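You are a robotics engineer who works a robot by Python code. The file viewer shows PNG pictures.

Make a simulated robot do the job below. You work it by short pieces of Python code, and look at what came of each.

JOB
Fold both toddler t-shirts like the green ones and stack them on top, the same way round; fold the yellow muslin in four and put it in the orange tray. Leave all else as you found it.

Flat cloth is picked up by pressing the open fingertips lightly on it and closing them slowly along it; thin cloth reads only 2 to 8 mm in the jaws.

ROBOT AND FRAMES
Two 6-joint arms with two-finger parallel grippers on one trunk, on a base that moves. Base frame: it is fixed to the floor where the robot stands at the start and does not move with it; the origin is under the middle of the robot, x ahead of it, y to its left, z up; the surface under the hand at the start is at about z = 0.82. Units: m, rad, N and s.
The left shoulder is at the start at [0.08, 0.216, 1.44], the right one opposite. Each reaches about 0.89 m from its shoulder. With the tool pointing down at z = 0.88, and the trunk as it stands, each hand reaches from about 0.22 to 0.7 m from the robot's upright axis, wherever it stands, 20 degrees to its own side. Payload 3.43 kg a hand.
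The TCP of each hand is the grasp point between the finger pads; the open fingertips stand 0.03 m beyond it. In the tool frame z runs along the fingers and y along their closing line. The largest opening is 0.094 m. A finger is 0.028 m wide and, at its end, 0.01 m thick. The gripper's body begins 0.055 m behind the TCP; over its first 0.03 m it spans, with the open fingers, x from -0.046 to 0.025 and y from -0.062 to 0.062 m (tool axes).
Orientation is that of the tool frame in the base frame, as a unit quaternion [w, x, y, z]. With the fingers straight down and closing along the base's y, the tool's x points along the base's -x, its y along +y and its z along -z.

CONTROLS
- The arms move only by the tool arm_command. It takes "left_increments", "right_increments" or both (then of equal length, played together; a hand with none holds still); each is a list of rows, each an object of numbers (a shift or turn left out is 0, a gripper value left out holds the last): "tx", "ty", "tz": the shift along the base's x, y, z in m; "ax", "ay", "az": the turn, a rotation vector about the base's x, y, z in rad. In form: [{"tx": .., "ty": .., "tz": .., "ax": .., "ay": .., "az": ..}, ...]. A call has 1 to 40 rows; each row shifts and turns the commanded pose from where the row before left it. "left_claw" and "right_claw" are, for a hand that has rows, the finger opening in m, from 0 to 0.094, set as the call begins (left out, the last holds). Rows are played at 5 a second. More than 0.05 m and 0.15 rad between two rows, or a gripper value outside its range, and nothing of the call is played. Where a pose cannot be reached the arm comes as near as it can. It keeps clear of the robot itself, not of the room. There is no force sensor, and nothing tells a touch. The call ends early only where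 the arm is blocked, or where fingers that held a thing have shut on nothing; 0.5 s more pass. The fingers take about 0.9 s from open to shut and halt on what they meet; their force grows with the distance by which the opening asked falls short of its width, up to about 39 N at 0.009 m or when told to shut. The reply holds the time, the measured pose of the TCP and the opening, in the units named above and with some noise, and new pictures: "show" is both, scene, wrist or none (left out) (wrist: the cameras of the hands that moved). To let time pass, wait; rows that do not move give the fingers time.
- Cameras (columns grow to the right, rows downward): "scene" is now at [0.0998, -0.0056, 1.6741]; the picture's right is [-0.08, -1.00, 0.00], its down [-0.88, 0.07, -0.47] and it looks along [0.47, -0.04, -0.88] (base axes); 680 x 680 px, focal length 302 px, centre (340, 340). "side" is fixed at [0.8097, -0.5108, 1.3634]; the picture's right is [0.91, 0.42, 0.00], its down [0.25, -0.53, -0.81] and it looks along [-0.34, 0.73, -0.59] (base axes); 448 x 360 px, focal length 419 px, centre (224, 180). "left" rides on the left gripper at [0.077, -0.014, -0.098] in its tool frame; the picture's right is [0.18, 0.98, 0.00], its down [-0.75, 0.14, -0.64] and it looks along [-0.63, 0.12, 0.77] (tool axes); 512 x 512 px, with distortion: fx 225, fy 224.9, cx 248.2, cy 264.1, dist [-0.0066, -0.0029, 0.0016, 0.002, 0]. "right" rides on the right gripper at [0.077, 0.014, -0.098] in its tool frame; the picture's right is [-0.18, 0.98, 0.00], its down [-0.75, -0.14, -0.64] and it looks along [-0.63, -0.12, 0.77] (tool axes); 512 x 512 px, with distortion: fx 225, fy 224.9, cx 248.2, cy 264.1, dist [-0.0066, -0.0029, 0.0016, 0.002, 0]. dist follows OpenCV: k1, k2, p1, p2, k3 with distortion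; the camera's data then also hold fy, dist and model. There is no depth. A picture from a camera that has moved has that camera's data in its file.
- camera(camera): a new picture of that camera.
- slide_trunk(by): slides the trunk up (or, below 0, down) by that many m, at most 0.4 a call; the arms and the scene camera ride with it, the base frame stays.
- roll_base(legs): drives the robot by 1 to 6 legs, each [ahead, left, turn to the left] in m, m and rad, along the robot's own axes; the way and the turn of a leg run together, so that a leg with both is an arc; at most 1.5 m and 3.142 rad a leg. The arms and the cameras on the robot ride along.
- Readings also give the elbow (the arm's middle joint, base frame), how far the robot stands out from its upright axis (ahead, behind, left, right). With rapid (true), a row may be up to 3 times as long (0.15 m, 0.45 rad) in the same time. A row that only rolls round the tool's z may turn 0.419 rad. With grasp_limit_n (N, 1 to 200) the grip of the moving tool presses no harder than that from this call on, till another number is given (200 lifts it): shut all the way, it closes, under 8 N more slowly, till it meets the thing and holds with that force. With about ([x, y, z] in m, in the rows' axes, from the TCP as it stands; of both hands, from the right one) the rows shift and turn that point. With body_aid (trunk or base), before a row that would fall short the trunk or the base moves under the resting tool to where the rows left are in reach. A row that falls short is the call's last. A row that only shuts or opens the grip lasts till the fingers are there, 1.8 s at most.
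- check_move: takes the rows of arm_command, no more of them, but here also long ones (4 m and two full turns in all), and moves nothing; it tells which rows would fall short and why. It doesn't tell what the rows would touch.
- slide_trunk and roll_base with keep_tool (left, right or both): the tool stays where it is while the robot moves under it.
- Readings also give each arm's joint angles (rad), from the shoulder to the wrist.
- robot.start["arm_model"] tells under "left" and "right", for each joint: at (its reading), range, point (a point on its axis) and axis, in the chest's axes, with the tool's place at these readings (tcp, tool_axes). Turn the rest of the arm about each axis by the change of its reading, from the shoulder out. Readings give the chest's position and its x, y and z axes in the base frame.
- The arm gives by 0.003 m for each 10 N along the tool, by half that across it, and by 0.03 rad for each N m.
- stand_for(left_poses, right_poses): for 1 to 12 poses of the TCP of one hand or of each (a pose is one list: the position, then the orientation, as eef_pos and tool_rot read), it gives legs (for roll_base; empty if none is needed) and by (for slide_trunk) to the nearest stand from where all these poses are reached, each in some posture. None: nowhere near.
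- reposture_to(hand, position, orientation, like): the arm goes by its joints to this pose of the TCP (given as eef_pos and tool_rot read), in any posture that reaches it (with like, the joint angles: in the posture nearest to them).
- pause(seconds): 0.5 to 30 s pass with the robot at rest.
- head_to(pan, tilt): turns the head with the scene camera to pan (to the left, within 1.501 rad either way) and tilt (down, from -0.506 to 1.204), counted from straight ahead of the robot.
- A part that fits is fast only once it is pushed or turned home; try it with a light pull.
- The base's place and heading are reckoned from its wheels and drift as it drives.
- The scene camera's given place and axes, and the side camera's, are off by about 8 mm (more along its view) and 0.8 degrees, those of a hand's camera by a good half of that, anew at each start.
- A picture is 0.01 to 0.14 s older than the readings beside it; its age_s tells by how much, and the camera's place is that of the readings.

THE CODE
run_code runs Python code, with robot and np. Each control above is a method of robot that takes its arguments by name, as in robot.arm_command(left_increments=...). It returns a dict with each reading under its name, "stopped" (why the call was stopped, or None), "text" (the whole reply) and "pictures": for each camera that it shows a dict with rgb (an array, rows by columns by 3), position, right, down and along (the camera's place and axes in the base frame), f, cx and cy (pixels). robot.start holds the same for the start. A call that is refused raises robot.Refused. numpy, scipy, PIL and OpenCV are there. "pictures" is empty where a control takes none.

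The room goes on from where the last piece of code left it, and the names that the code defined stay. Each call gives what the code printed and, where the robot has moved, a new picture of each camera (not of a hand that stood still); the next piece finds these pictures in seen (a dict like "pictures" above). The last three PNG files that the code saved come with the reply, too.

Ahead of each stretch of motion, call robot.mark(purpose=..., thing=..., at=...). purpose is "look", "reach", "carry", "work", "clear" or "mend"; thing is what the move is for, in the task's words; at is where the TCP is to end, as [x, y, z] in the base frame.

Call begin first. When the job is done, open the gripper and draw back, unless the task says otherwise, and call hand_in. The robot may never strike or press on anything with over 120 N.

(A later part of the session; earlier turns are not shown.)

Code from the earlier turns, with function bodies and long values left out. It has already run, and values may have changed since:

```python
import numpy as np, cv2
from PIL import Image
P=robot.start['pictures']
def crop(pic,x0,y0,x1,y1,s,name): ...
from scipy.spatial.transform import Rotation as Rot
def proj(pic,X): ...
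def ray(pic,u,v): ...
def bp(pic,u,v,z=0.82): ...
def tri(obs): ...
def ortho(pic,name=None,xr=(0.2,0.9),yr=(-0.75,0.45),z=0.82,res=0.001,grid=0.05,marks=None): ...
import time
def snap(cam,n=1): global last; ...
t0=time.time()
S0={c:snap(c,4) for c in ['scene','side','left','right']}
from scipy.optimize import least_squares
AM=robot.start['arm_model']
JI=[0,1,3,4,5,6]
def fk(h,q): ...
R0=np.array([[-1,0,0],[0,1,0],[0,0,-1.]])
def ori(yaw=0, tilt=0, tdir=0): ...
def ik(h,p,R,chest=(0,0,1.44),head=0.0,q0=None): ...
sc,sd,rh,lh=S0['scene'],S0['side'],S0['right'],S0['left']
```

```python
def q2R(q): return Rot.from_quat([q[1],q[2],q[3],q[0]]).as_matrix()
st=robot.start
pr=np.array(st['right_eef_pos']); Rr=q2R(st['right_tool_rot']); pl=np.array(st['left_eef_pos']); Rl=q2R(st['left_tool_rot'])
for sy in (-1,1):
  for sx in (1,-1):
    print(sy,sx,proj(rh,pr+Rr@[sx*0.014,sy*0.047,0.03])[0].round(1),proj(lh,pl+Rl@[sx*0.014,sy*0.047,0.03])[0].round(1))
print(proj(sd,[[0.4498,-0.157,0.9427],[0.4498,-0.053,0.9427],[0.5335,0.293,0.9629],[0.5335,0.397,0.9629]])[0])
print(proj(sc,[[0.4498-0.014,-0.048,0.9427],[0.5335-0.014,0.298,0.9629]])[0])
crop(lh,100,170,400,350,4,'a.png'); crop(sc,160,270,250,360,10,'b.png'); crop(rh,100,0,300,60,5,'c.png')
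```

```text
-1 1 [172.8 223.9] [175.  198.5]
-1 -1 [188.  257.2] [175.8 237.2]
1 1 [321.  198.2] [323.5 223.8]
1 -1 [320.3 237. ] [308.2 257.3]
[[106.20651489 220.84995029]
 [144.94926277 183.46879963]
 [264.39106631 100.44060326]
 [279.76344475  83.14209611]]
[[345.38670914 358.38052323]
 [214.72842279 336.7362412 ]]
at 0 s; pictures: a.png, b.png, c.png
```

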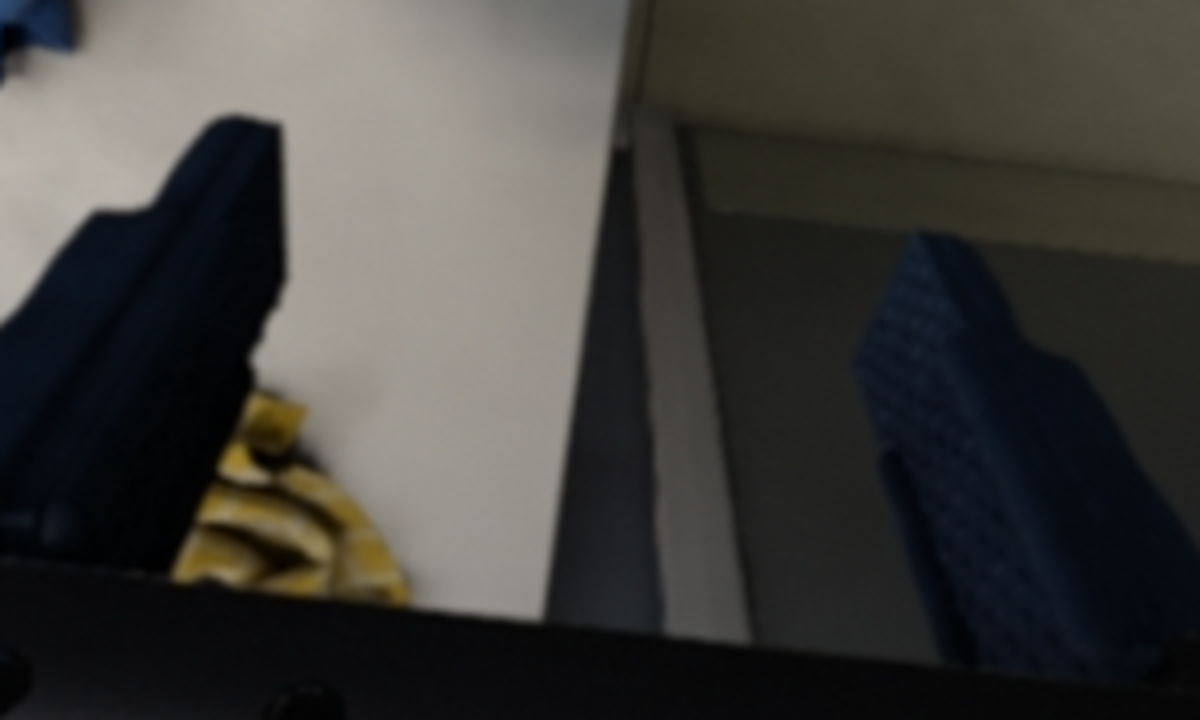

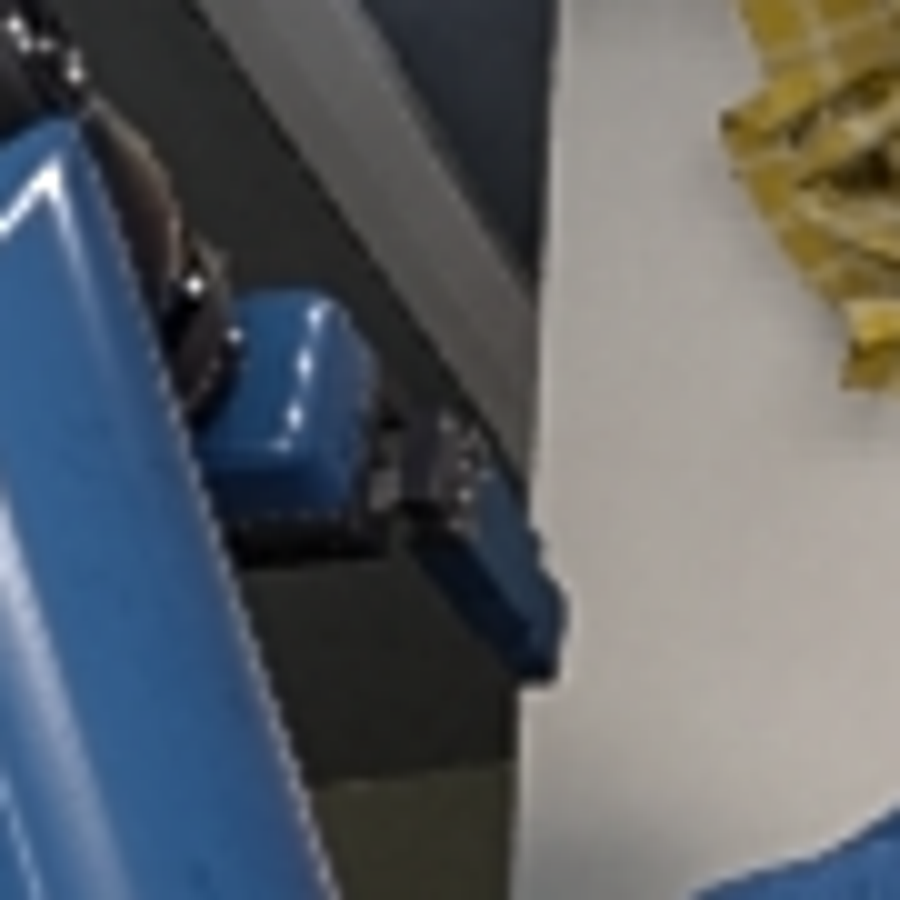

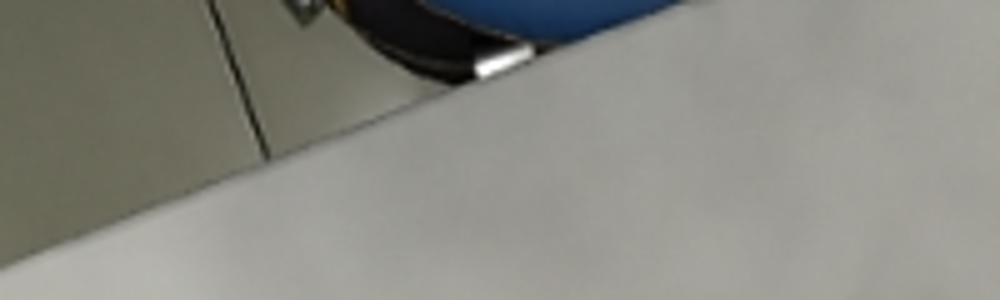

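```python
obs={
'rh':{'nst':(274.3,77.4),'nsl':(204.6,165.4),'nap':(228.3,191.1),'nh':(60.3,234.9),'nss':(348,182.9)},
'sc':{'nst':(350.0,391.1),'nsl':(373.7,371.6),'nh':(437.9,351.4),'fh':(413.1,278.0),'fap':(350.4,285.9),'fsl':(353.0,276.9),'fst':(329.4,268.9),'fn':(306.0,315.4),'nn':(309.3,340.9),'nss':(324.7,360.4),'fss':(315.9,293.6)},
'sd':{'nst':(115.3,225.0),'nsl':(114.4,262.6),'nap':(136.5,262.9),'nss':(182,219.1),'nn':(229.4,215.9),'fn':(279.1,229.1),'fss':(315.3,254.4),'fst':(379.1,302.1),'fsl':(338.2,333.8),'fap':(315,320.3)},
'lh':{'fn':(16.3,226.5)}}
fix={'sd':[((0.4498,-0.157,0.9427),(103.2,215.9)),((0.4498,-0.053,0.9427),(142.4,178.5)),((0.5335,0.293,0.9629),(262.9,95.9)),((0.5335,0.397,0.9629),(278.8,78.5))],
'sc':[((0.4498-0.014,-0.048,0.9427),(343,358.1)),((0.5335-0.014,0.298,0.9629),(213.8,338.4))]}
cams={'sc':sc,'sd':sd,'rh':rh,'lh':lh}; sig={'sc':(0.006,0.010),'sd':(0.006,0.010),'rh':(0.003,0.006),'lh':(0.003,0.006)}
def adj(pic,c):
    # c: shift (camera axes) and rotation (camera axes)
    M=np.stack([pic['right'],pic['down'],pic['along']],1); M2=M@Rot.from_rotvec(c[3:]).as_matrix()
    p=dict(pic); p['position']=pic['position']+M@c[:3]; p['right'],p['down'],p['along']=M2.T; return p
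names=list(obs['sc'])+['nap']
def res(x):
    r=[]; zt=x[24]; dz=x[25]; pts={n:np.r_[x[26+2*i:28+2*i],zt] for i,n in enumerate(names)}
    for j,k in enumerate(cams):
        c=x[6*j:6*j+6]; p=adj(cams[k],c); r+=list(c[:3]/sig[k][0]/np.array([1,1,1.5]))+list(c[3:]/sig[k][1])
        for n,uv in obs[k].items(): r+=list((proj(p,pts[n])[0]-uv)/0.6)
        for X,uv in fix.get(k,[]): r+=list((proj(p,np.array(X)+[0,0,dz])[0]-uv)/0.8)
    r.append((zt-0.823)/0.006); r.append(dz/0.002)
    return np.array(r)
x0=np.r_[np.zeros(24),0.822,0,np.concatenate([bp(sc,*obs['sc'][n])[:2] if n in obs['sc'] else bp(rh,*obs['rh'][n])[:2] for n in names])]
s=least_squares(res,x0); x=s.x; cov=np.linalg.inv(s.jac.T@s.jac)
print('cost',s.cost,'z',x[24],np.sqrt(cov[24,24]),'dz',x[25])
CAL={'scene':x[0:6],'side':x[6:12],'right':x[12:18],'left':x[18:24]}
for k in CAL: print(k,CAL[k].round(4))
RP={n:x[26+2*i:28+2*i] for i,n in enumerate(names)}
for n in RP: print(n,RP[n].round(3))
print('base front',[bp(rh,195,16,z).round(3) for z in (0.05,0.15,0.25)])
im=(255*(sd['rgb']/255.)**0.45).astype(np.uint8)
Image.fromarray(im[60:330,0:200]).resize((800,1080),Image.BICUBIC).save('a.png')
print(proj(sd,[[0,0,z] for z in (0.2,0.5,0.82)])[0],proj(sd,[[0.1,0,z] for z in (0.2,0.5,0.82)])[0],proj(sd,[[0.15,0,z] for z in (0.2,0.5,0.82)])[0])
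```

```text
cost 15.532285837805034 z 0.8234391726187733 0.001911243487738408 dz 0.0008472315295448688
scene [ 0.0032 -0.0021 -0.0095 -0.0018  0.0041  0.0065]
side [ 0.0012  0.0045  0.0046 -0.0039  0.0029 -0.0008]
right [-0.0001  0.002   0.0049 -0.0035 -0.002   0.0007]
left [ 0.0007 -0.002   0.0008  0.0024  0.0013  0.0027]
nst [ 0.382 -0.065]
nsl [ 0.439 -0.144]
nh [ 0.486 -0.356]
fh [ 0.787 -0.339]
fap [ 0.775 -0.11 ]
fsl [ 0.812 -0.12 ]
fst [ 0.857 -0.038]
fn [0.663 0.054]
nn [0.564 0.048]
nss [0.486 0.003]
fss [0.742 0.018]
nap [ 0.471 -0.127]
base front [array([ 0.192, -0.222,  0.05 ]), array([ 0.21 , -0.208,  0.15 ]), array([ 0.228, -0.195,  0.25 ])]
[[6.13323381e+01 3.26071726e+02]
 [3.65186868e+01 2.60750397e+02]
 [8.51761684e-02 1.64840073e+02]] [[ 86.25260406 337.89330606]
 [ 64.60374034 272.45088486]
 [ 32.50057043 175.40610715]] [[ 99.20857026 344.03930744]
 [ 79.29424363 278.57108171]
 [ 49.60957335 180.98291162]]
at 0 s; pictures: a.png
```

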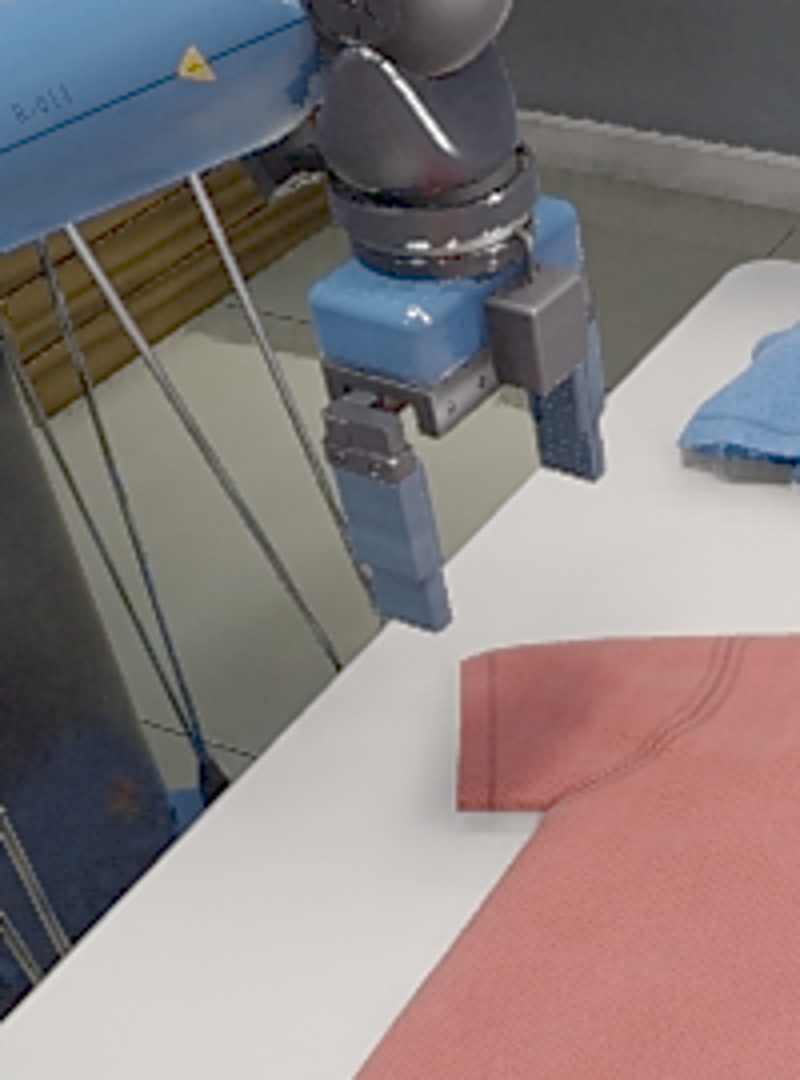

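```python
def cal(pic,cam): 
    return adj(pic,CAL[cam])
_ortho0=ortho
def ortho(pic,*a,**k):
    p=dict(pic); p['cx']=pic['cx']-0.5; p['cy']=pic['cy']-0.5
    return _ortho0(p,*a,**k)
scc,sdc,rhc,lhc=[cal(S0[k],k) for k in ['scene','side','right','left']]
for y in (0.1,0.2,0.3):
    for uv in [(49,104),(95,210),(17.5,117.5),(85,226)]:
        d=ray(sdc,*uv); print(y,(sdc['position']+d*(y-sdc['position'][1])/d[1]).round(2),end=' ')
    print()
print('sightline',[bp(scc,u,v,0.82).round(3) for u,v in [(360,468),(250,480),(450,476),(150,510),(600,500)]])
print('table edge',[bp(scc,u,v,0.82).round(3) for u,v in [(217,430),(385,405),(530,381)]])
crop(S0['right'],0,220,100,420,6,'a.png')
ortho(scc,'b.png',xr=(0.33,0.65),yr=(-0.68,-0.38),z=0.85,res=0.0004,grid=0.02)
```

```text
0.1 [0.1  0.1  0.94] 0.1 [0.16 0.1  0.65] 0.1 [-0.02  0.1   0.88] 0.1 [0.11 0.1  0.58] 
0.2 [-0.02  0.2   0.87] 0.2 [0.06 0.2  0.54] 0.2 [-0.15  0.2   0.8 ] 0.2 [-0.    0.2   0.45] 
0.3 [-0.13  0.3   0.8 ] 0.3 [-0.05  0.3   0.42] 0.3 [-0.29  0.3   0.72] 0.3 [-0.12  0.3   0.32] 
sightline [array([ 0.171, -0.069,  0.82 ]), array([0.168, 0.219, 0.82 ]), array([ 0.13 , -0.301,  0.82 ]), array([0.122, 0.464, 0.82 ]), array([ 0.041, -0.664,  0.82 ])]
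table edge [array([0.304, 0.318, 0.82 ]), array([ 0.332, -0.162,  0.82 ]), array([ 0.366, -0.611,  0.82 ])]
at 0 s; pictures: a.png, b.png
```

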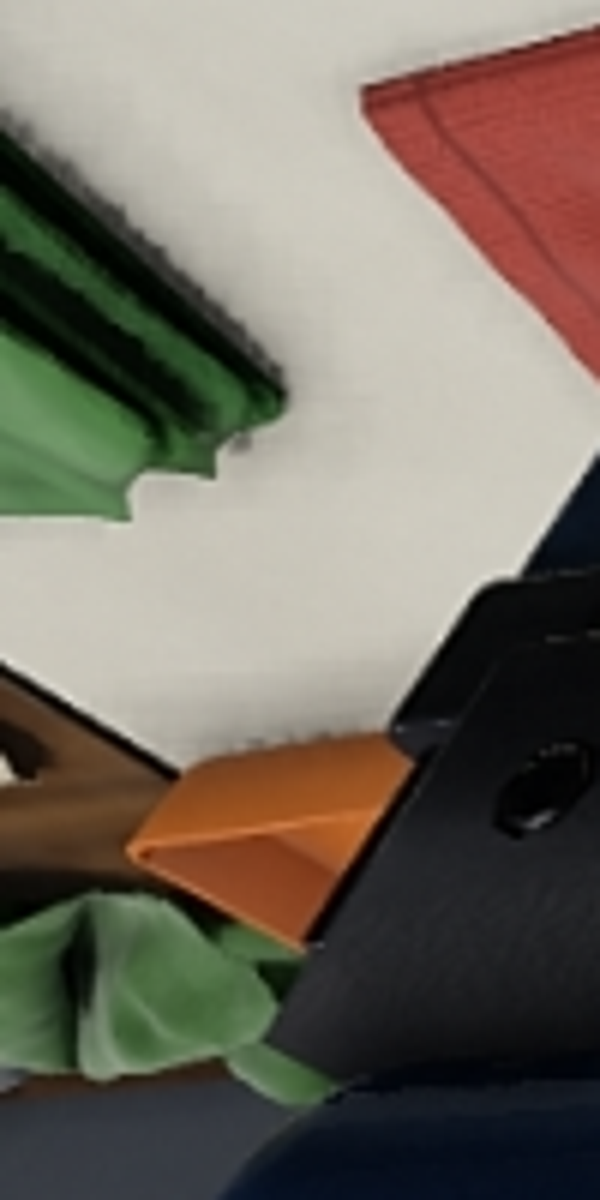

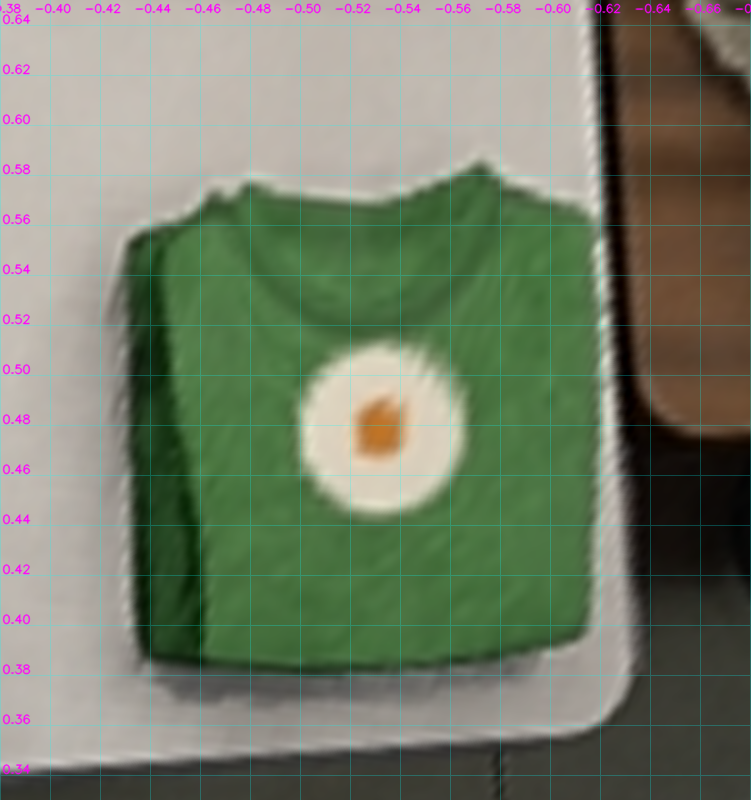

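```python
print(tri([(rhc,21.7,306.7),(scc,470.9,320.3)]),tri([(rhc,35.8,299.7),(scc,467,321.4)]))
from scipy.spatial.transform import Slerp
from scipy.interpolate import PchipInterpolator, CubicSpline
ZT=0.820
ST=dict(robot.start)
CMD={}
def sync(hs=('left','right')):
    for h in hs: CMD[h]=[np.array(ST[h+'_eef_pos'],float),q2R(ST[h+'_tool_rot'])]
sync()
def upd(r):
    for k,v in r.items():
        if k not in ('pictures',): ST[k]=v
def tipof(p,R): return p+0.03*R[:,2]
def tcp(tip,R): return np.array(tip,float)-0.03*R[:,2]
def tipnow(h): return tipof(*CMD[h])
def report():
    for h in ('left','right'):
        p=np.array(ST[h+'_eef_pos']); R=q2R(ST[h+'_tool_rot'])
        print(h,'tip',tipof(p,R).round(4),'err mm',((p-CMD[h][0])*1000).round(1),'rot err',round(np.linalg.norm(Rot.from_matrix(R@CMD[h][1].T).as_rotvec()),3),'w',ST[h+'_width'],'q',ST[h+'_joint angles'])
    print('t',ST['t'],'stopped',ST['stopped'],'chest',ST['chest position'],'base',ST['robot x, y, heading'])
def spline(h,wps,n,ease=True,times=None,start=None):
    """wps: list of (tip,R) after the present pose; n rows; returns list of (tip,R)"""
    s0=start if start is not None else (tipnow(h),CMD[h][1])
    T=np.array([s0[0]]+[np.array(w[0],float) for w in wps]); Rs=[s0[1]]+[w[1] for w in wps]
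    if times is None:
        d=np.linalg.norm(np.diff(T,axis=0),axis=1)
        a=np.array([np.linalg.norm(Rot.from_matrix(Rs[i+1]@Rs[i].T).as_rotvec()) for i in range(len(wps))])
        s=np.r_[0,np.cumsum(np.maximum(np.hypot(d,0.25*a),1e-4))]
    else: s=np.r_[0,times]
    s=s/s[-1]
    u=np.arange(1,n+1)/n
    if ease: u=0.55*u+0.45*(0.5-0.5*np.cos(np.pi*u))
    u=np.clip(u,0,1)
    Pp=PchipInterpolator(s,T,axis=0)(u); Rp=Slerp(s,Rot.from_matrix(np.array(Rs)))(u).as_matrix()
    return list(zip(Pp,Rp))
def rows_of(h,path):
    p,R=CMD[h]; rows=[]
    for tip,Rn in path:
        pn=tcp(tip,Rn); d=pn-p; a=Rot.from_matrix(Rn@R.T).as_rotvec()
        rows.append(dict(tx=float(d[0]),ty=float(d[1]),tz=float(d[2]),ax=float(a[0]),ay=float(a[1]),az=float(a[2]))); p,R=pn,Rn
    return rows
def mx(rows): return round(max(np.linalg.norm([r['tx'],r['ty'],r['tz']]) for r in rows),3),round(max(np.linalg.norm([r['ax'],r['ay'],r['az']]) for r in rows),3)
def check(L=None,R=None):
    k={}
    if L: k['left_increments']=rows_of('left',L)
    if R: k['right_increments']=rows_of('right',R)
    print({a:mx(b) for a,b in k.items()})
    r=robot.check_move(**k); print(r['text']); return r
def go(L=None,R=None,lc=None,rc=None,quiet=False,**kw):
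    k=dict(kw)
    if L: k['left_increments']=rows_of('left',L)
    if R: k['right_increments']=rows_of('right',R)
    if lc is not None: k['left_claw']=lc
    if rc is not None: k['right_claw']=rc
    r=robot.arm_command(**k); upd(r)
    for h,pa in (('left',L),('right',R)):
        if pa: CMD[h]=[tcp(*pa[-1]),pa[-1][1]]
    if r['stopped']: print('STOPPED',r['text'])
    if not quiet: report()
    return r
def hold(h,n=1): return [(tipnow(h),CMD[h][1])]*n
def iktest(h,path,chest,head=0.0,q0=None,verbose=False):
    q=q0; out=[]
    for tip,R in path:
        q,e=ik(h,tcp(tip,R),R,chest,head,q); out.append((e,q))
        if verbose: print(np.round(tip,3),round(e,4),q.round(2))
    rg=np.array(AM[h]['range'])
    return round(max(o[0] for o in out),4), np.round(np.min([np.minimum(o[1]-rg[:,0],rg[:,1]-o[1])[JI] for o in out],axis=0),2)
O=np.array([0.6135,0.051]); TH=3.3; eu=np.array([np.sin(np.radians(TH)),-np.cos(np.radians(TH))]); ev=np.array([np.cos(np.radians(TH)),np.sin(np.radians(TH))])
def W(u,v,z=0): return np.r_[O+u*eu+v*ev,ZT+z]
def arc(u,v0,vf,t0,t1,n,hs=0.7,zend=0.012,yaw=TH):
    r=v0-vf; out=[]
    for a in np.linspace(0,np.pi,n+1)[1:]:
        f=a/np.pi; t=t0+(t1-t0)*f
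        out.append((W(u,vf+r*np.cos(a),abs(r)*hs*np.sin(a)+zend*f+0.014*abs(np.sin(np.radians(t)))),ori(yaw,t,yaw)))
    return out
for bx in (0.15,0.18):
 for cz in (1.44,1.40,1.36):
    c=(bx,-0.18,cz)
    print(bx,cz,'near',iktest('left',arc(0.118,-0.208,-0.083,15,-25,8),c),iktest('right',arc(0.375,-0.137,-0.083,15,-30,8),c))
    print(bx,cz,'far',iktest('left',[(W(0.118,0.208),ori(TH,15,TH))]+arc(0.118,0.208,0.083,15,55,8),c),iktest('right',[(W(0.375,0.137),ori(TH,0,TH))]+arc(0.375,0.137,0.083,0,55,8),c))
```

```text
(array([ 0.57645555, -0.47968053,  0.85001046]), [0.0003457435905524561, 0.00034574359055246405]) (array([ 0.58382449, -0.47639669,  0.83081099]), [0.0002309177965647403, 0.0002309177965648355])
0.15 1.44 near (np.float64(0.003), array([1.21, 0.69, 0.43, 2.75, 0.  , 2.29])) (np.float64(0.0), array([1.61, 0.84, 0.61, 2.81, 0.04, 2.8 ]))
0.15 1.44 far (np.float64(0.0), array([1.23, 0.76, 0.55, 1.95, 0.74, 1.78])) (np.float64(0.0), array([1.61, 0.9 , 0.59, 2.48, 0.65, 2.54]))
0.15 1.4 near (np.float64(0.0273), array([1.21, 0.69, 0.31, 2.75, 0.  , 2.31])) (np.float64(0.0199), array([1.61, 0.84, 0.49, 2.81, 0.  , 2.8 ]))
0.15 1.4 far (np.float64(0.0), array([1.23, 0.73, 0.5 , 2.04, 0.62, 1.92])) (np.float64(0.0), array([1.61, 0.88, 0.71, 2.56, 0.51, 2.63]))
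0.15 1.36 near (np.float64(0.0504), array([1.21, 0.71, 0.21, 2.75, 0.  , 2.32])) (np.float64(0.0486), array([1.61, 0.86, 0.37, 2.8 , 0.  , 2.81]))
0.15 1.36 far (np.float64(0.0), array([1.23, 0.71, 0.39, 2.12, 0.5 , 2.03])) (np.float64(0.0), array([1.61, 0.86, 0.6 , 2.6 , 0.39, 2.69]))
0.18 1.44 near (np.float64(0.0066), array([1.11, 0.62, 0.38, 2.73, 0.  , 2.18])) (np.float64(0.0), array([1.57, 0.76, 0.55, 2.8 , 0.01, 2.76]))
0.18 1.44 far (np.float64(0.0), array([1.13, 0.7 , 0.57, 1.89, 0.71, 1.67])) (np.float64(0.0), array([1.58, 0.83, 0.77, 2.41, 0.59, 2.45]))
0.18 1.4 near (np.float64(0.0302), array([1.11, 0.62, 0.26, 2.73, 0.  , 2.2 ])) (np.float64(0.0282), array([1.57, 0.76, 0.43, 2.8 , 0.  , 2.77]))
0.18 1.4 far (np.float64(0.0), array([1.13, 0.66, 0.45, 1.98, 0.59, 1.8 ])) (np.float64(0.0), array([1.58, 0.8 , 0.64, 2.5 , 0.45, 2.55]))
0.18 1.36 near (np.float64(0.0527), array([1.11, 0.64, 0.15, 2.73, 0.  , 2.21])) (np.float64(0.0584), array([1.57, 0.77, 0.31, 2.79, 0.  , 2.77]))
0.18 1.36 far (np.float64(0.0), array([1.13, 0.64, 0.33, 2.05, 0.47, 1.91])) (np.float64(0.0), array([1.58, 0.78, 0.52, 2.55, 0.32, 2.62]))
at 0 s; pictures: none, as the robot has not moved
```

```python
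robot.mark(purpose='reach',thing='red toddler t-shirt',at=[0.60,-0.28,0.97])
t0=time.time()
r=robot.roll_base(legs=[[0.149,-0.179,0.0]]); upd(r); sync(); print(r['text'],time.time()-t0)
def look(cams=('scene','side'),n=2):
    global V
    V={c:cal(snap(c,n),c) for c in cams}
    return V
look(('scene','side','right','left'))
mk=list(RP.values())
ortho(V['scene'],'a.png',xr=(0.3,1.0),marks=mk); ortho(V['right'],'b.png',xr=(0.3,1.0),marks=mk)
```

```text
t: 2.5
left_eef_pos: [0.6815, 0.1684, 0.9928]
left_tool_rot: [-0.001, 0.0, 1.0, 0.001]
left_width: 0.0939
left_joint angles: [0.288, 0.365, 0.0, 1.587, 0.0, -1.951, -0.288]
left_elbow: [0.385, 0.081, 1.114]
right_eef_pos: [0.5981, -0.2818, 0.9722]
right_tool_rot: [-0.001, 0.0, 1.0, 0.0]
right_width: 0.0939
right_joint angles: [-0.304, 0.124, 0.0, 1.859, 0.0, -1.984, 0.304]
right_elbow: [0.306, -0.372, 1.085]
trunk travel left (down, up): [-0.771, 0.069]
robot x, y, heading: [0.1467, -0.1872, 0.005]
stands out: [0.58, 0.41, 0.41, 0.36]
chest position: [0.149, -0.1823, 1.4395]
chest axes: [[1.0, 0.0004, -0.0009], [-0.0004, 1.0, 0.0008], [0.0009, -0.0008, 1.0]]
head pan, tilt: [-0.082, 1.077] 2.013674736022949
at 3 s; pictures: scene, right, left, side, a.png, b.png
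```

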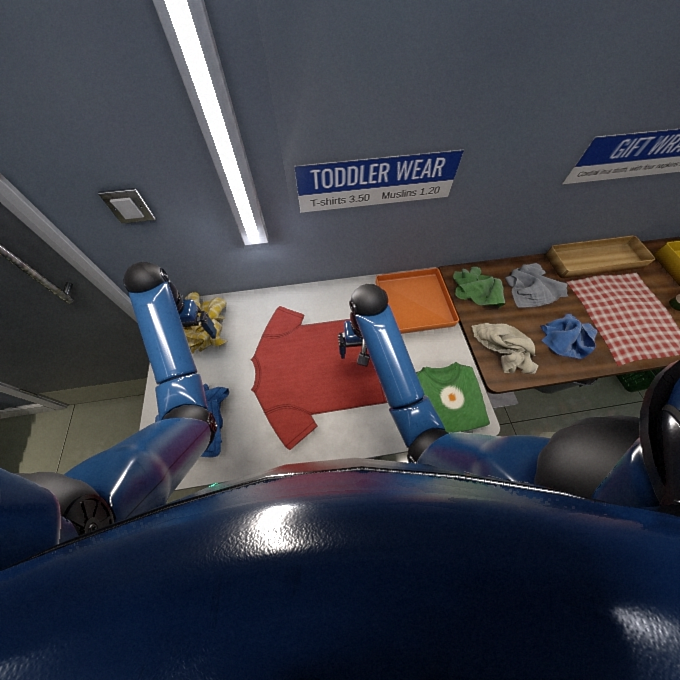

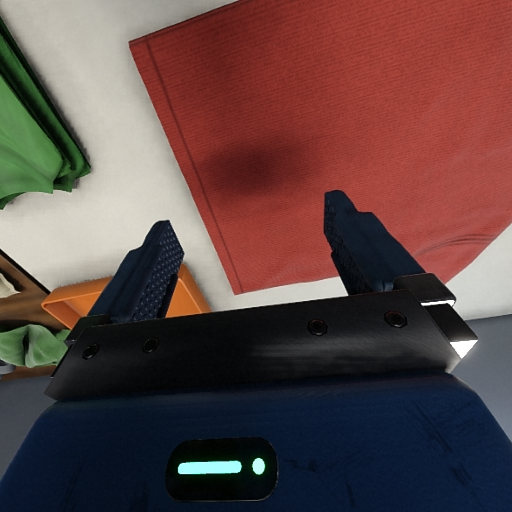

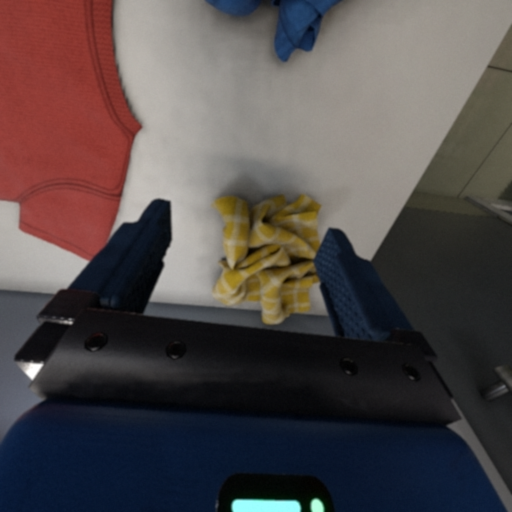

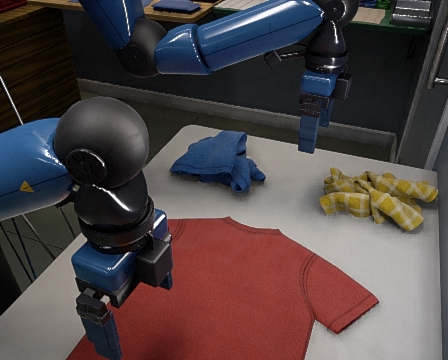

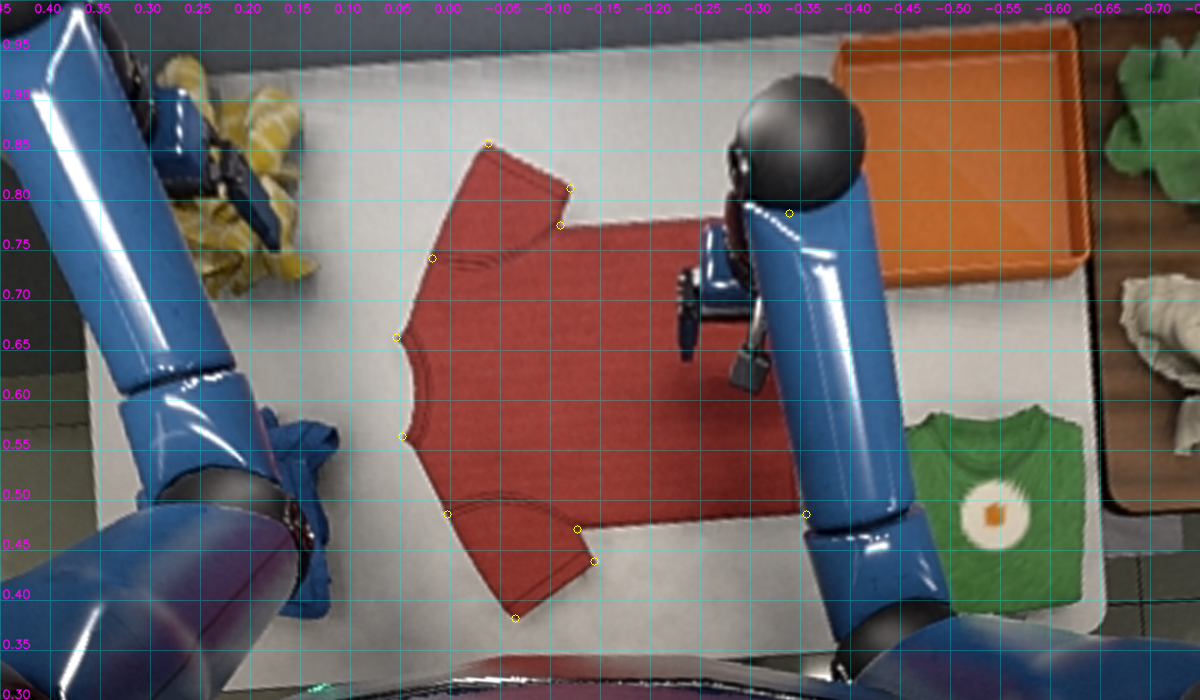

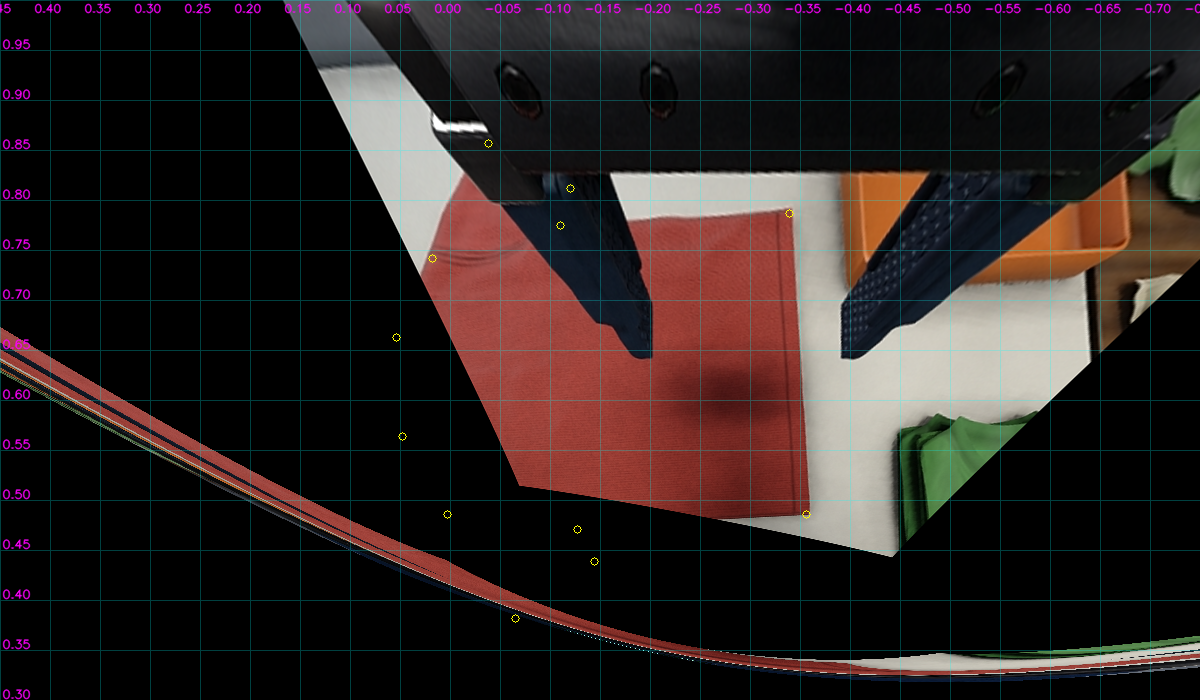

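```python
gL=W(0.118,0.208); gR=W(0.372,0.136)
RL=ori(TH,15,TH); RR=ori(TH,5,TH)
L=spline('left',[([0.76,0.03,0.925],ori(TH,12,TH)),(gL+[0,0,0.025],RL)],10)
R=spline('right',[([0.71,-0.305,0.905],ori(TH,3,TH)),(gR+[0,0,0.025],RR)],10)
check(L,R)
```

```text
{'left_increments': (np.float64(0.035), np.float64(0.049)), 'right_increments': (np.float64(0.025), np.float64(0.017))}
every row is in reach
at 3 s; pictures: scene, side
```

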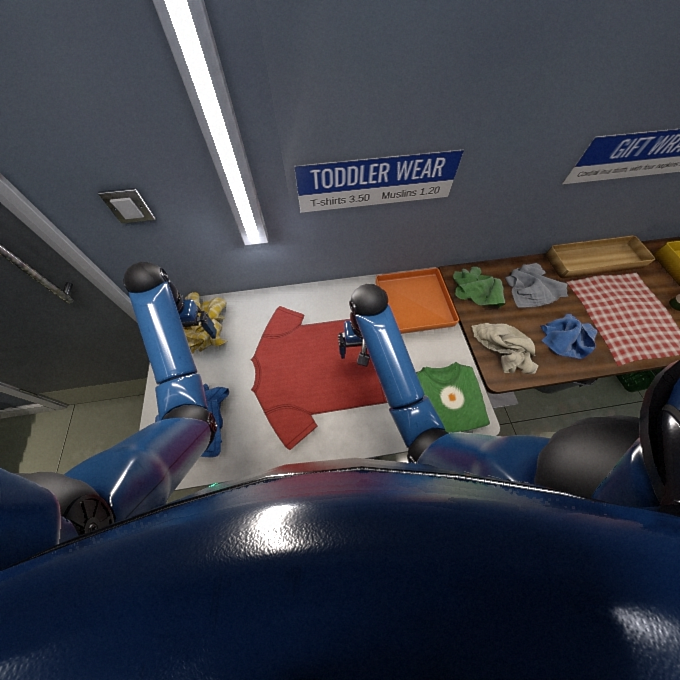

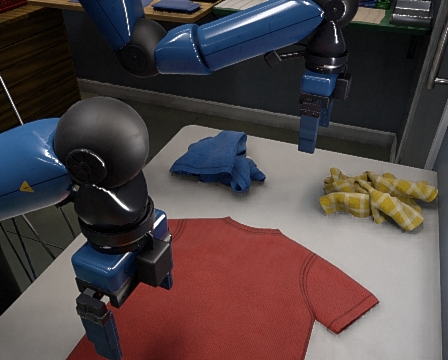

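```python
robot.mark(purpose='reach',thing='red toddler t-shirt, far sleeve and hem corner',at=tcp(gL,RL).tolist())
t0=time.time()
go(L,R,lc=0.04,rc=0.04); print(time.time()-t0)
look(('right','left'))
def foot(h,tip=None,R=None,w=None,z=None):
    tip=tipnow(h) if tip is None else np.array(tip); R=CMD[h][1] if R is None else R; w=ST[h+'_width'] if w is None else w
    return [tip+R@[sx*0.014,sy*(w/2+d),0] for sx in (-1,1) for sy in (-1,1) for d in (0,0.01)]
ortho(V['left'],'a.png',xr=(0.72,0.92),yr=(-0.16,0.06),z=0.823,res=0.0003,grid=0.02,marks=foot('left'))
ortho(V['right'],'b.png',xr=(0.68,0.86),yr=(-0.42,-0.2),z=0.823,res=0.0003,grid=0.02,marks=foot('right'))
```

```text
left tip [ 0.8272 -0.0544  0.8452] err mm [-0.8  0.5  0.2] rot err 0.005 w 0.0399 q [-0.171, 0.62, 0.0, 0.77, -0.065, -1.134, 0.251]
right tip [ 0.7697 -0.3117  0.8456] err mm [-1.   0.7  0.6] rot err 0.005 w 0.0403 q [-0.157, 0.529, 0.0, 0.951, -0.005, -1.395, 0.103]
t 5.1 stopped None chest [0.1481, -0.1812, 1.4395] base [0.1466, -0.1871, 0.005]
1.5051867961883545
at 5 s; pictures: scene, right, left, side, a.png, b.png
```

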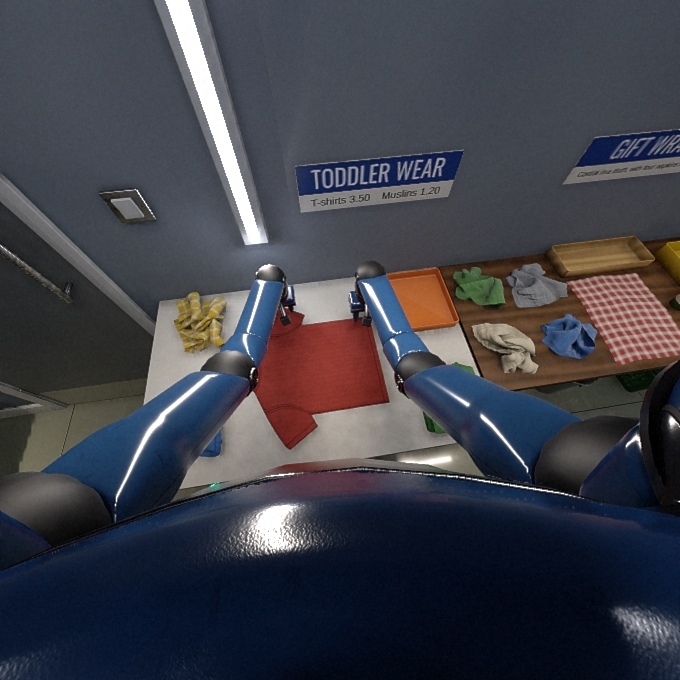

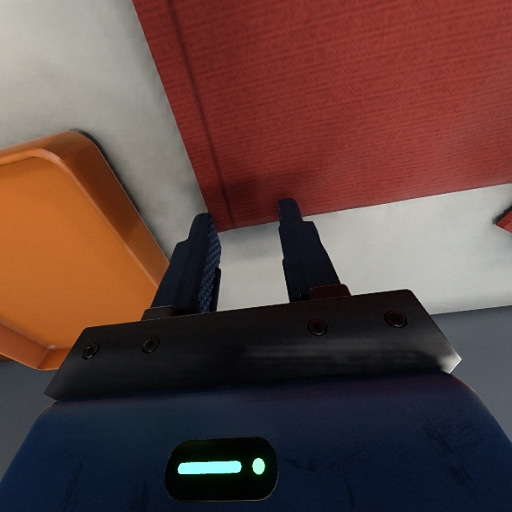

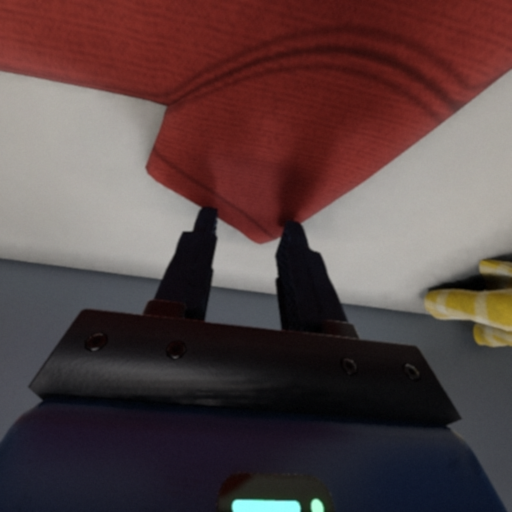

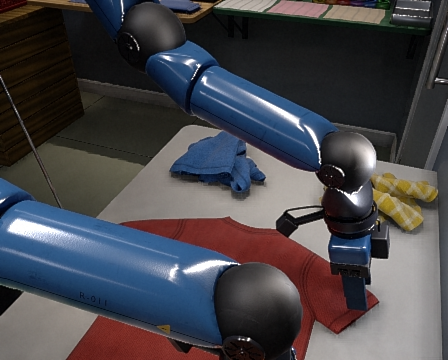

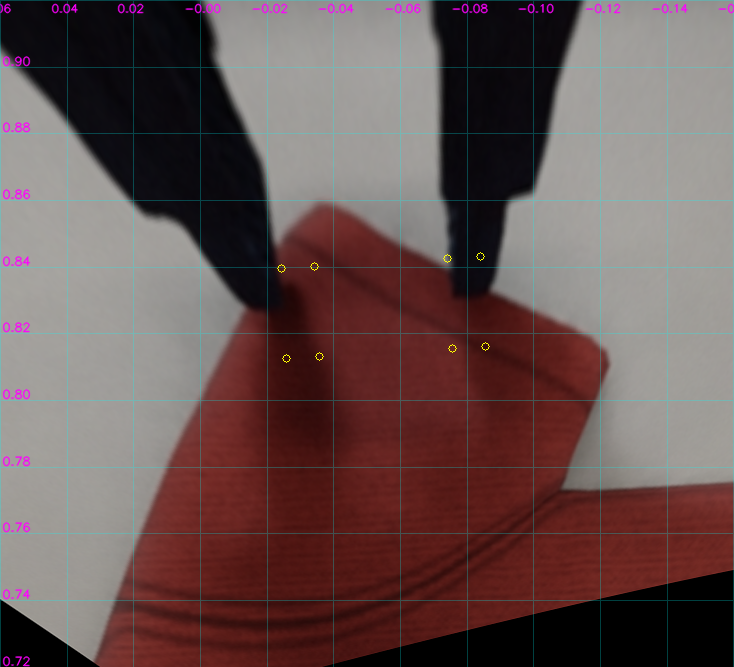

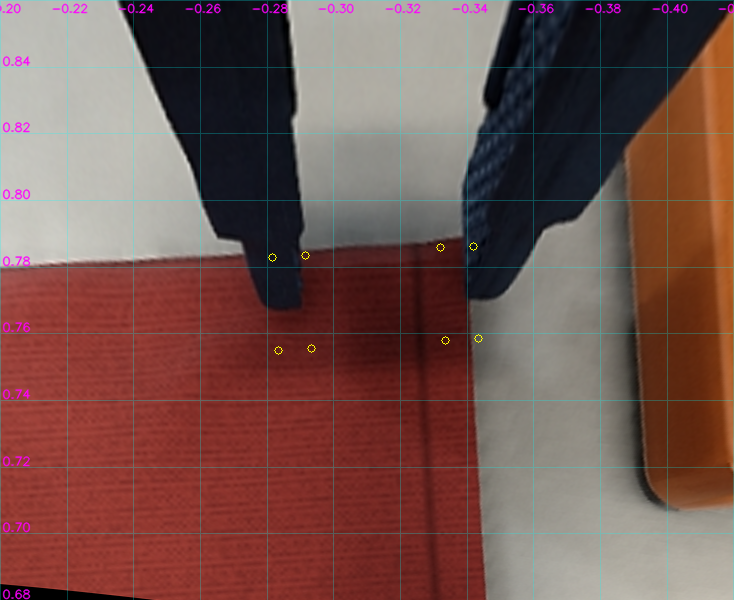

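```python
def low(R,w=0.04):
    return abs(R[2,0])*0.014+abs(R[2,1])*(w/2+0.005)
gL=W(0.116,0.213); gR=W(0.370,0.139)
L=spline('left',[(gL+[0,0,0.0005+low(RL)],RL)],3); R=spline('right',[(gR+[0,0,0.0005+low(RR)],RR)],3)
go(L,R)
def readings(n=5):
    A=[robot.camera(camera='side') for i in range(n)]
    print(A[0].keys())
readings(1)
```

```text
left tip [ 0.8318 -0.0517  0.8257] err mm [-1.1  0.9  1.6] rot err 0.005 w 0.0399 q [-0.164, 0.691, 0.0, 0.571, -0.066, -1.007, 0.253]
right tip [ 0.7727 -0.3095  0.8234] err mm [-0.9  0.7  1.7] rot err 0.004 w 0.0403 q [-0.161, 0.572, 0.0, 0.805, -0.007, -1.29, 0.106]
t 6.1 stopped None chest [0.1471, -0.1813, 1.4396] base [0.1466, -0.1871, 0.005]
dict_keys(['stopped', 'text', 'taken', 'pictures'])
at 6 s; pictures: scene, right, left, side
```

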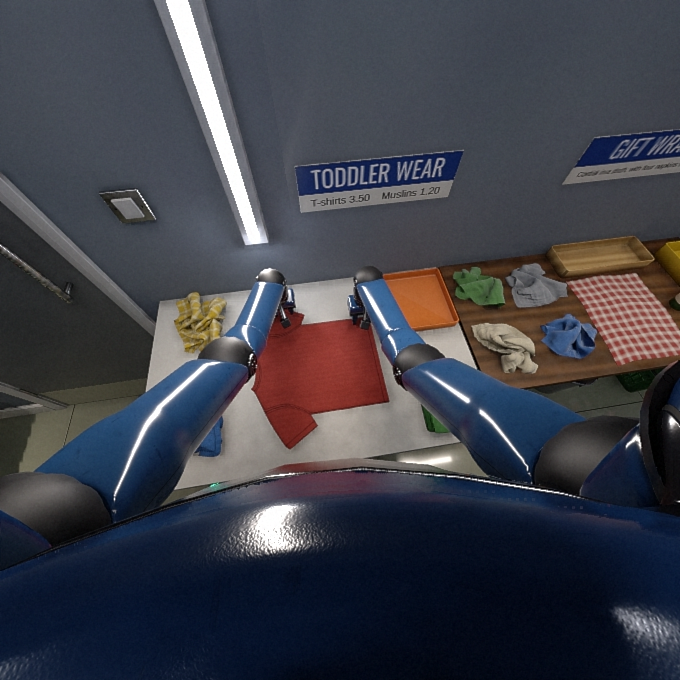

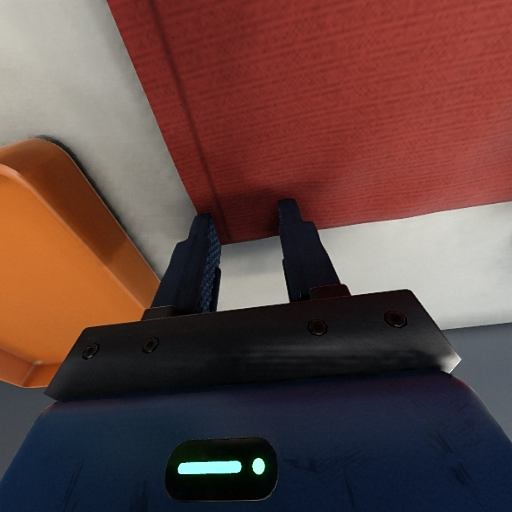

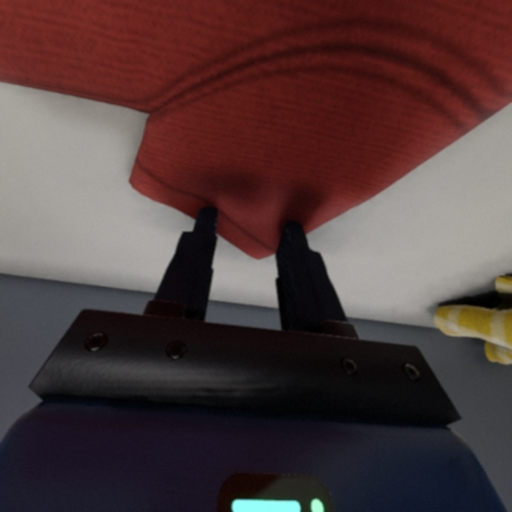

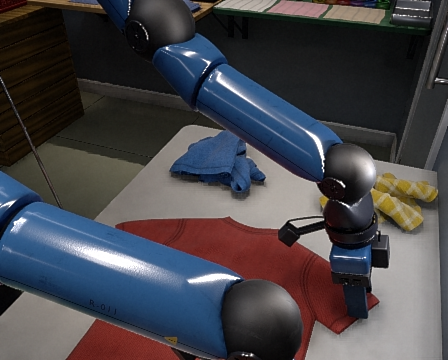

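```python
robot.mark(purpose='work',thing='red toddler t-shirt, far side fold',at=W(0.118,-0.04,0.04).tolist())
e3=np.r_[eu,0]; v3=np.r_[ev,0]
L=spline('left',[(tipnow('left')+0.004*e3,RL)],5,ease=False); R=spline('right',[(tipnow('right')-0.012*e3,RR)],5,ease=False)
t0=time.time()
r=go(L,R,lc=0.0,rc=0.0,grasp_limit_n=7); print(time.time()-t0); print(r['text'])
```

```text
left tip [ 0.8318 -0.0554  0.8258] err mm [-1.4  1.1  1.6] rot err 0.005 w 0.0224 q [-0.171, 0.691, 0.0, 0.571, -0.07, -1.004, 0.257]
right tip [ 0.7724 -0.2973  0.8233] err mm [-0.5  1.3  1.6] rot err 0.005 w 0.0205 q [-0.187, 0.581, 0.0, 0.787, -0.016, -1.283, 0.134]
t 8.0 stopped None chest [0.147, -0.1811, 1.4395] base [0.1466, -0.1871, 0.005]
22.081352472305298
t: 8.0
left_eef_pos: [0.8239, -0.0559, 0.8547]
left_tool_rot: [0.133, -0.028, 0.991, 0.004]
left_width: 0.0224
left_joint angles: [-0.171, 0.691, 0.0, 0.571, -0.07, -1.004, 0.257]
left_elbow: [0.483, -0.009, 1.184]
right_eef_pos: [0.7698, -0.2973, 0.8532]
right_tool_rot: [0.044, -0.028, 0.999, -0.001]
right_width: 0.0205
right_joint angles: [-0.187, 0.581, 0.0, 0.787, -0.016, -1.283, 0.134]
right_elbow: [0.454, -0.354, 1.157]
left joints allow a turn about the tool's z of: [3.142, -2.618]
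right joints allow a turn about the tool's z of: [2.793, -3.142]
trunk travel left (down, up): [-0.771, 0.069]
robot x, y, heading: [0.1466, -0.1871, 0.005]
stands out: [0.71, 0.41, 0.36, 0.36]
chest position: [0.147, -0.1811, 1.4395]
chest axes: [[1.0, 0.0006, 0.0006], [-0.0006, 1.0, 0.0], [-0.0006, 0.0, 1.0]]
head pan, tilt: [-0.082, 1.077]
at 8 s; pictures: scene, right, left, side
```

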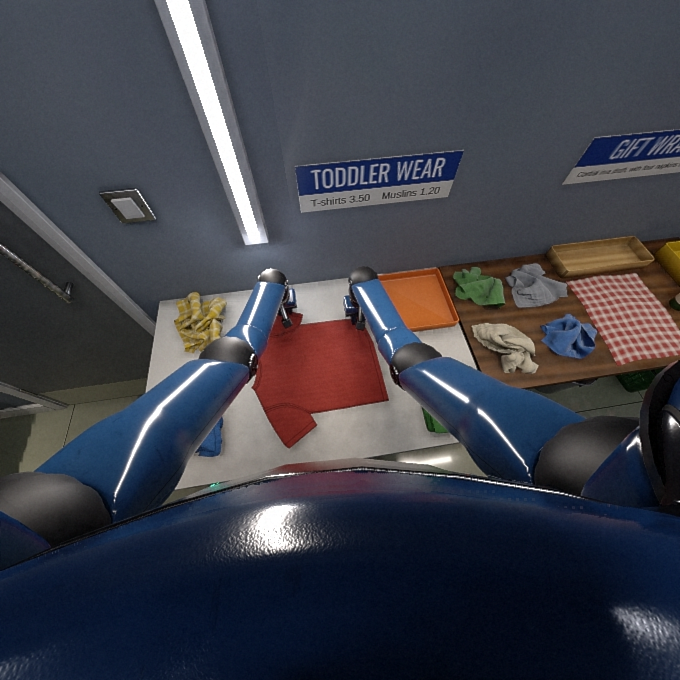

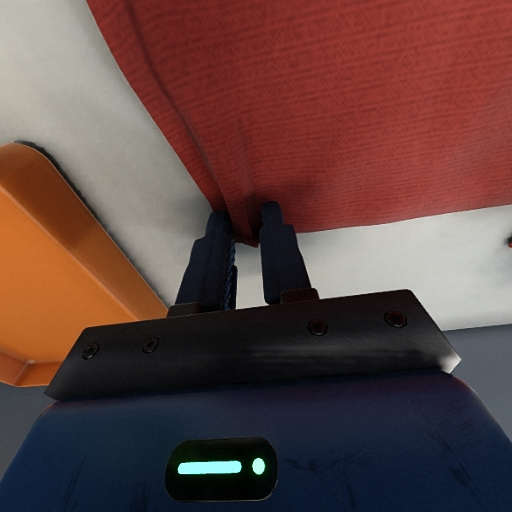

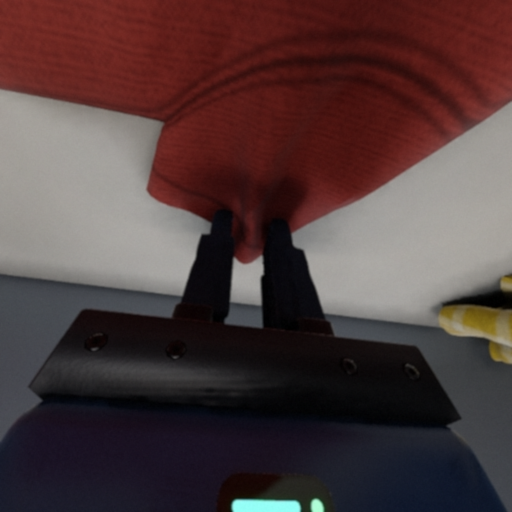

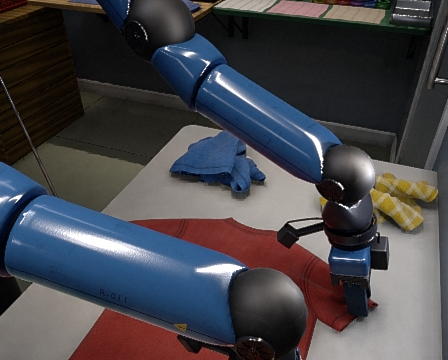

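```python
L=hold('left',2); R=spline('right',[(tipnow('right')-0.004*e3,RR)],2,ease=False)
r=go(L,R,lc=0.0,rc=0.0,grasp_limit_n=30)
```

```text
left tip [ 0.8317 -0.0559  0.8258] err mm [-1.5  0.7  1.6] rot err 0.005 w 0.0034 q [-0.171, 0.689, 0.0, 0.574, -0.068, -1.005, 0.257]
right tip [ 0.7726 -0.2935  0.8232] err mm [-0.1  1.1  1.5] rot err 0.006 w 0.0034 q [-0.194, 0.585, 0.0, 0.782, -0.016, -1.279, 0.143]
t 9.0 stopped None chest [0.1471, -0.1812, 1.4395] base [0.1466, -0.1871, 0.005]
at 9 s; pictures: scene, right, left, side
```

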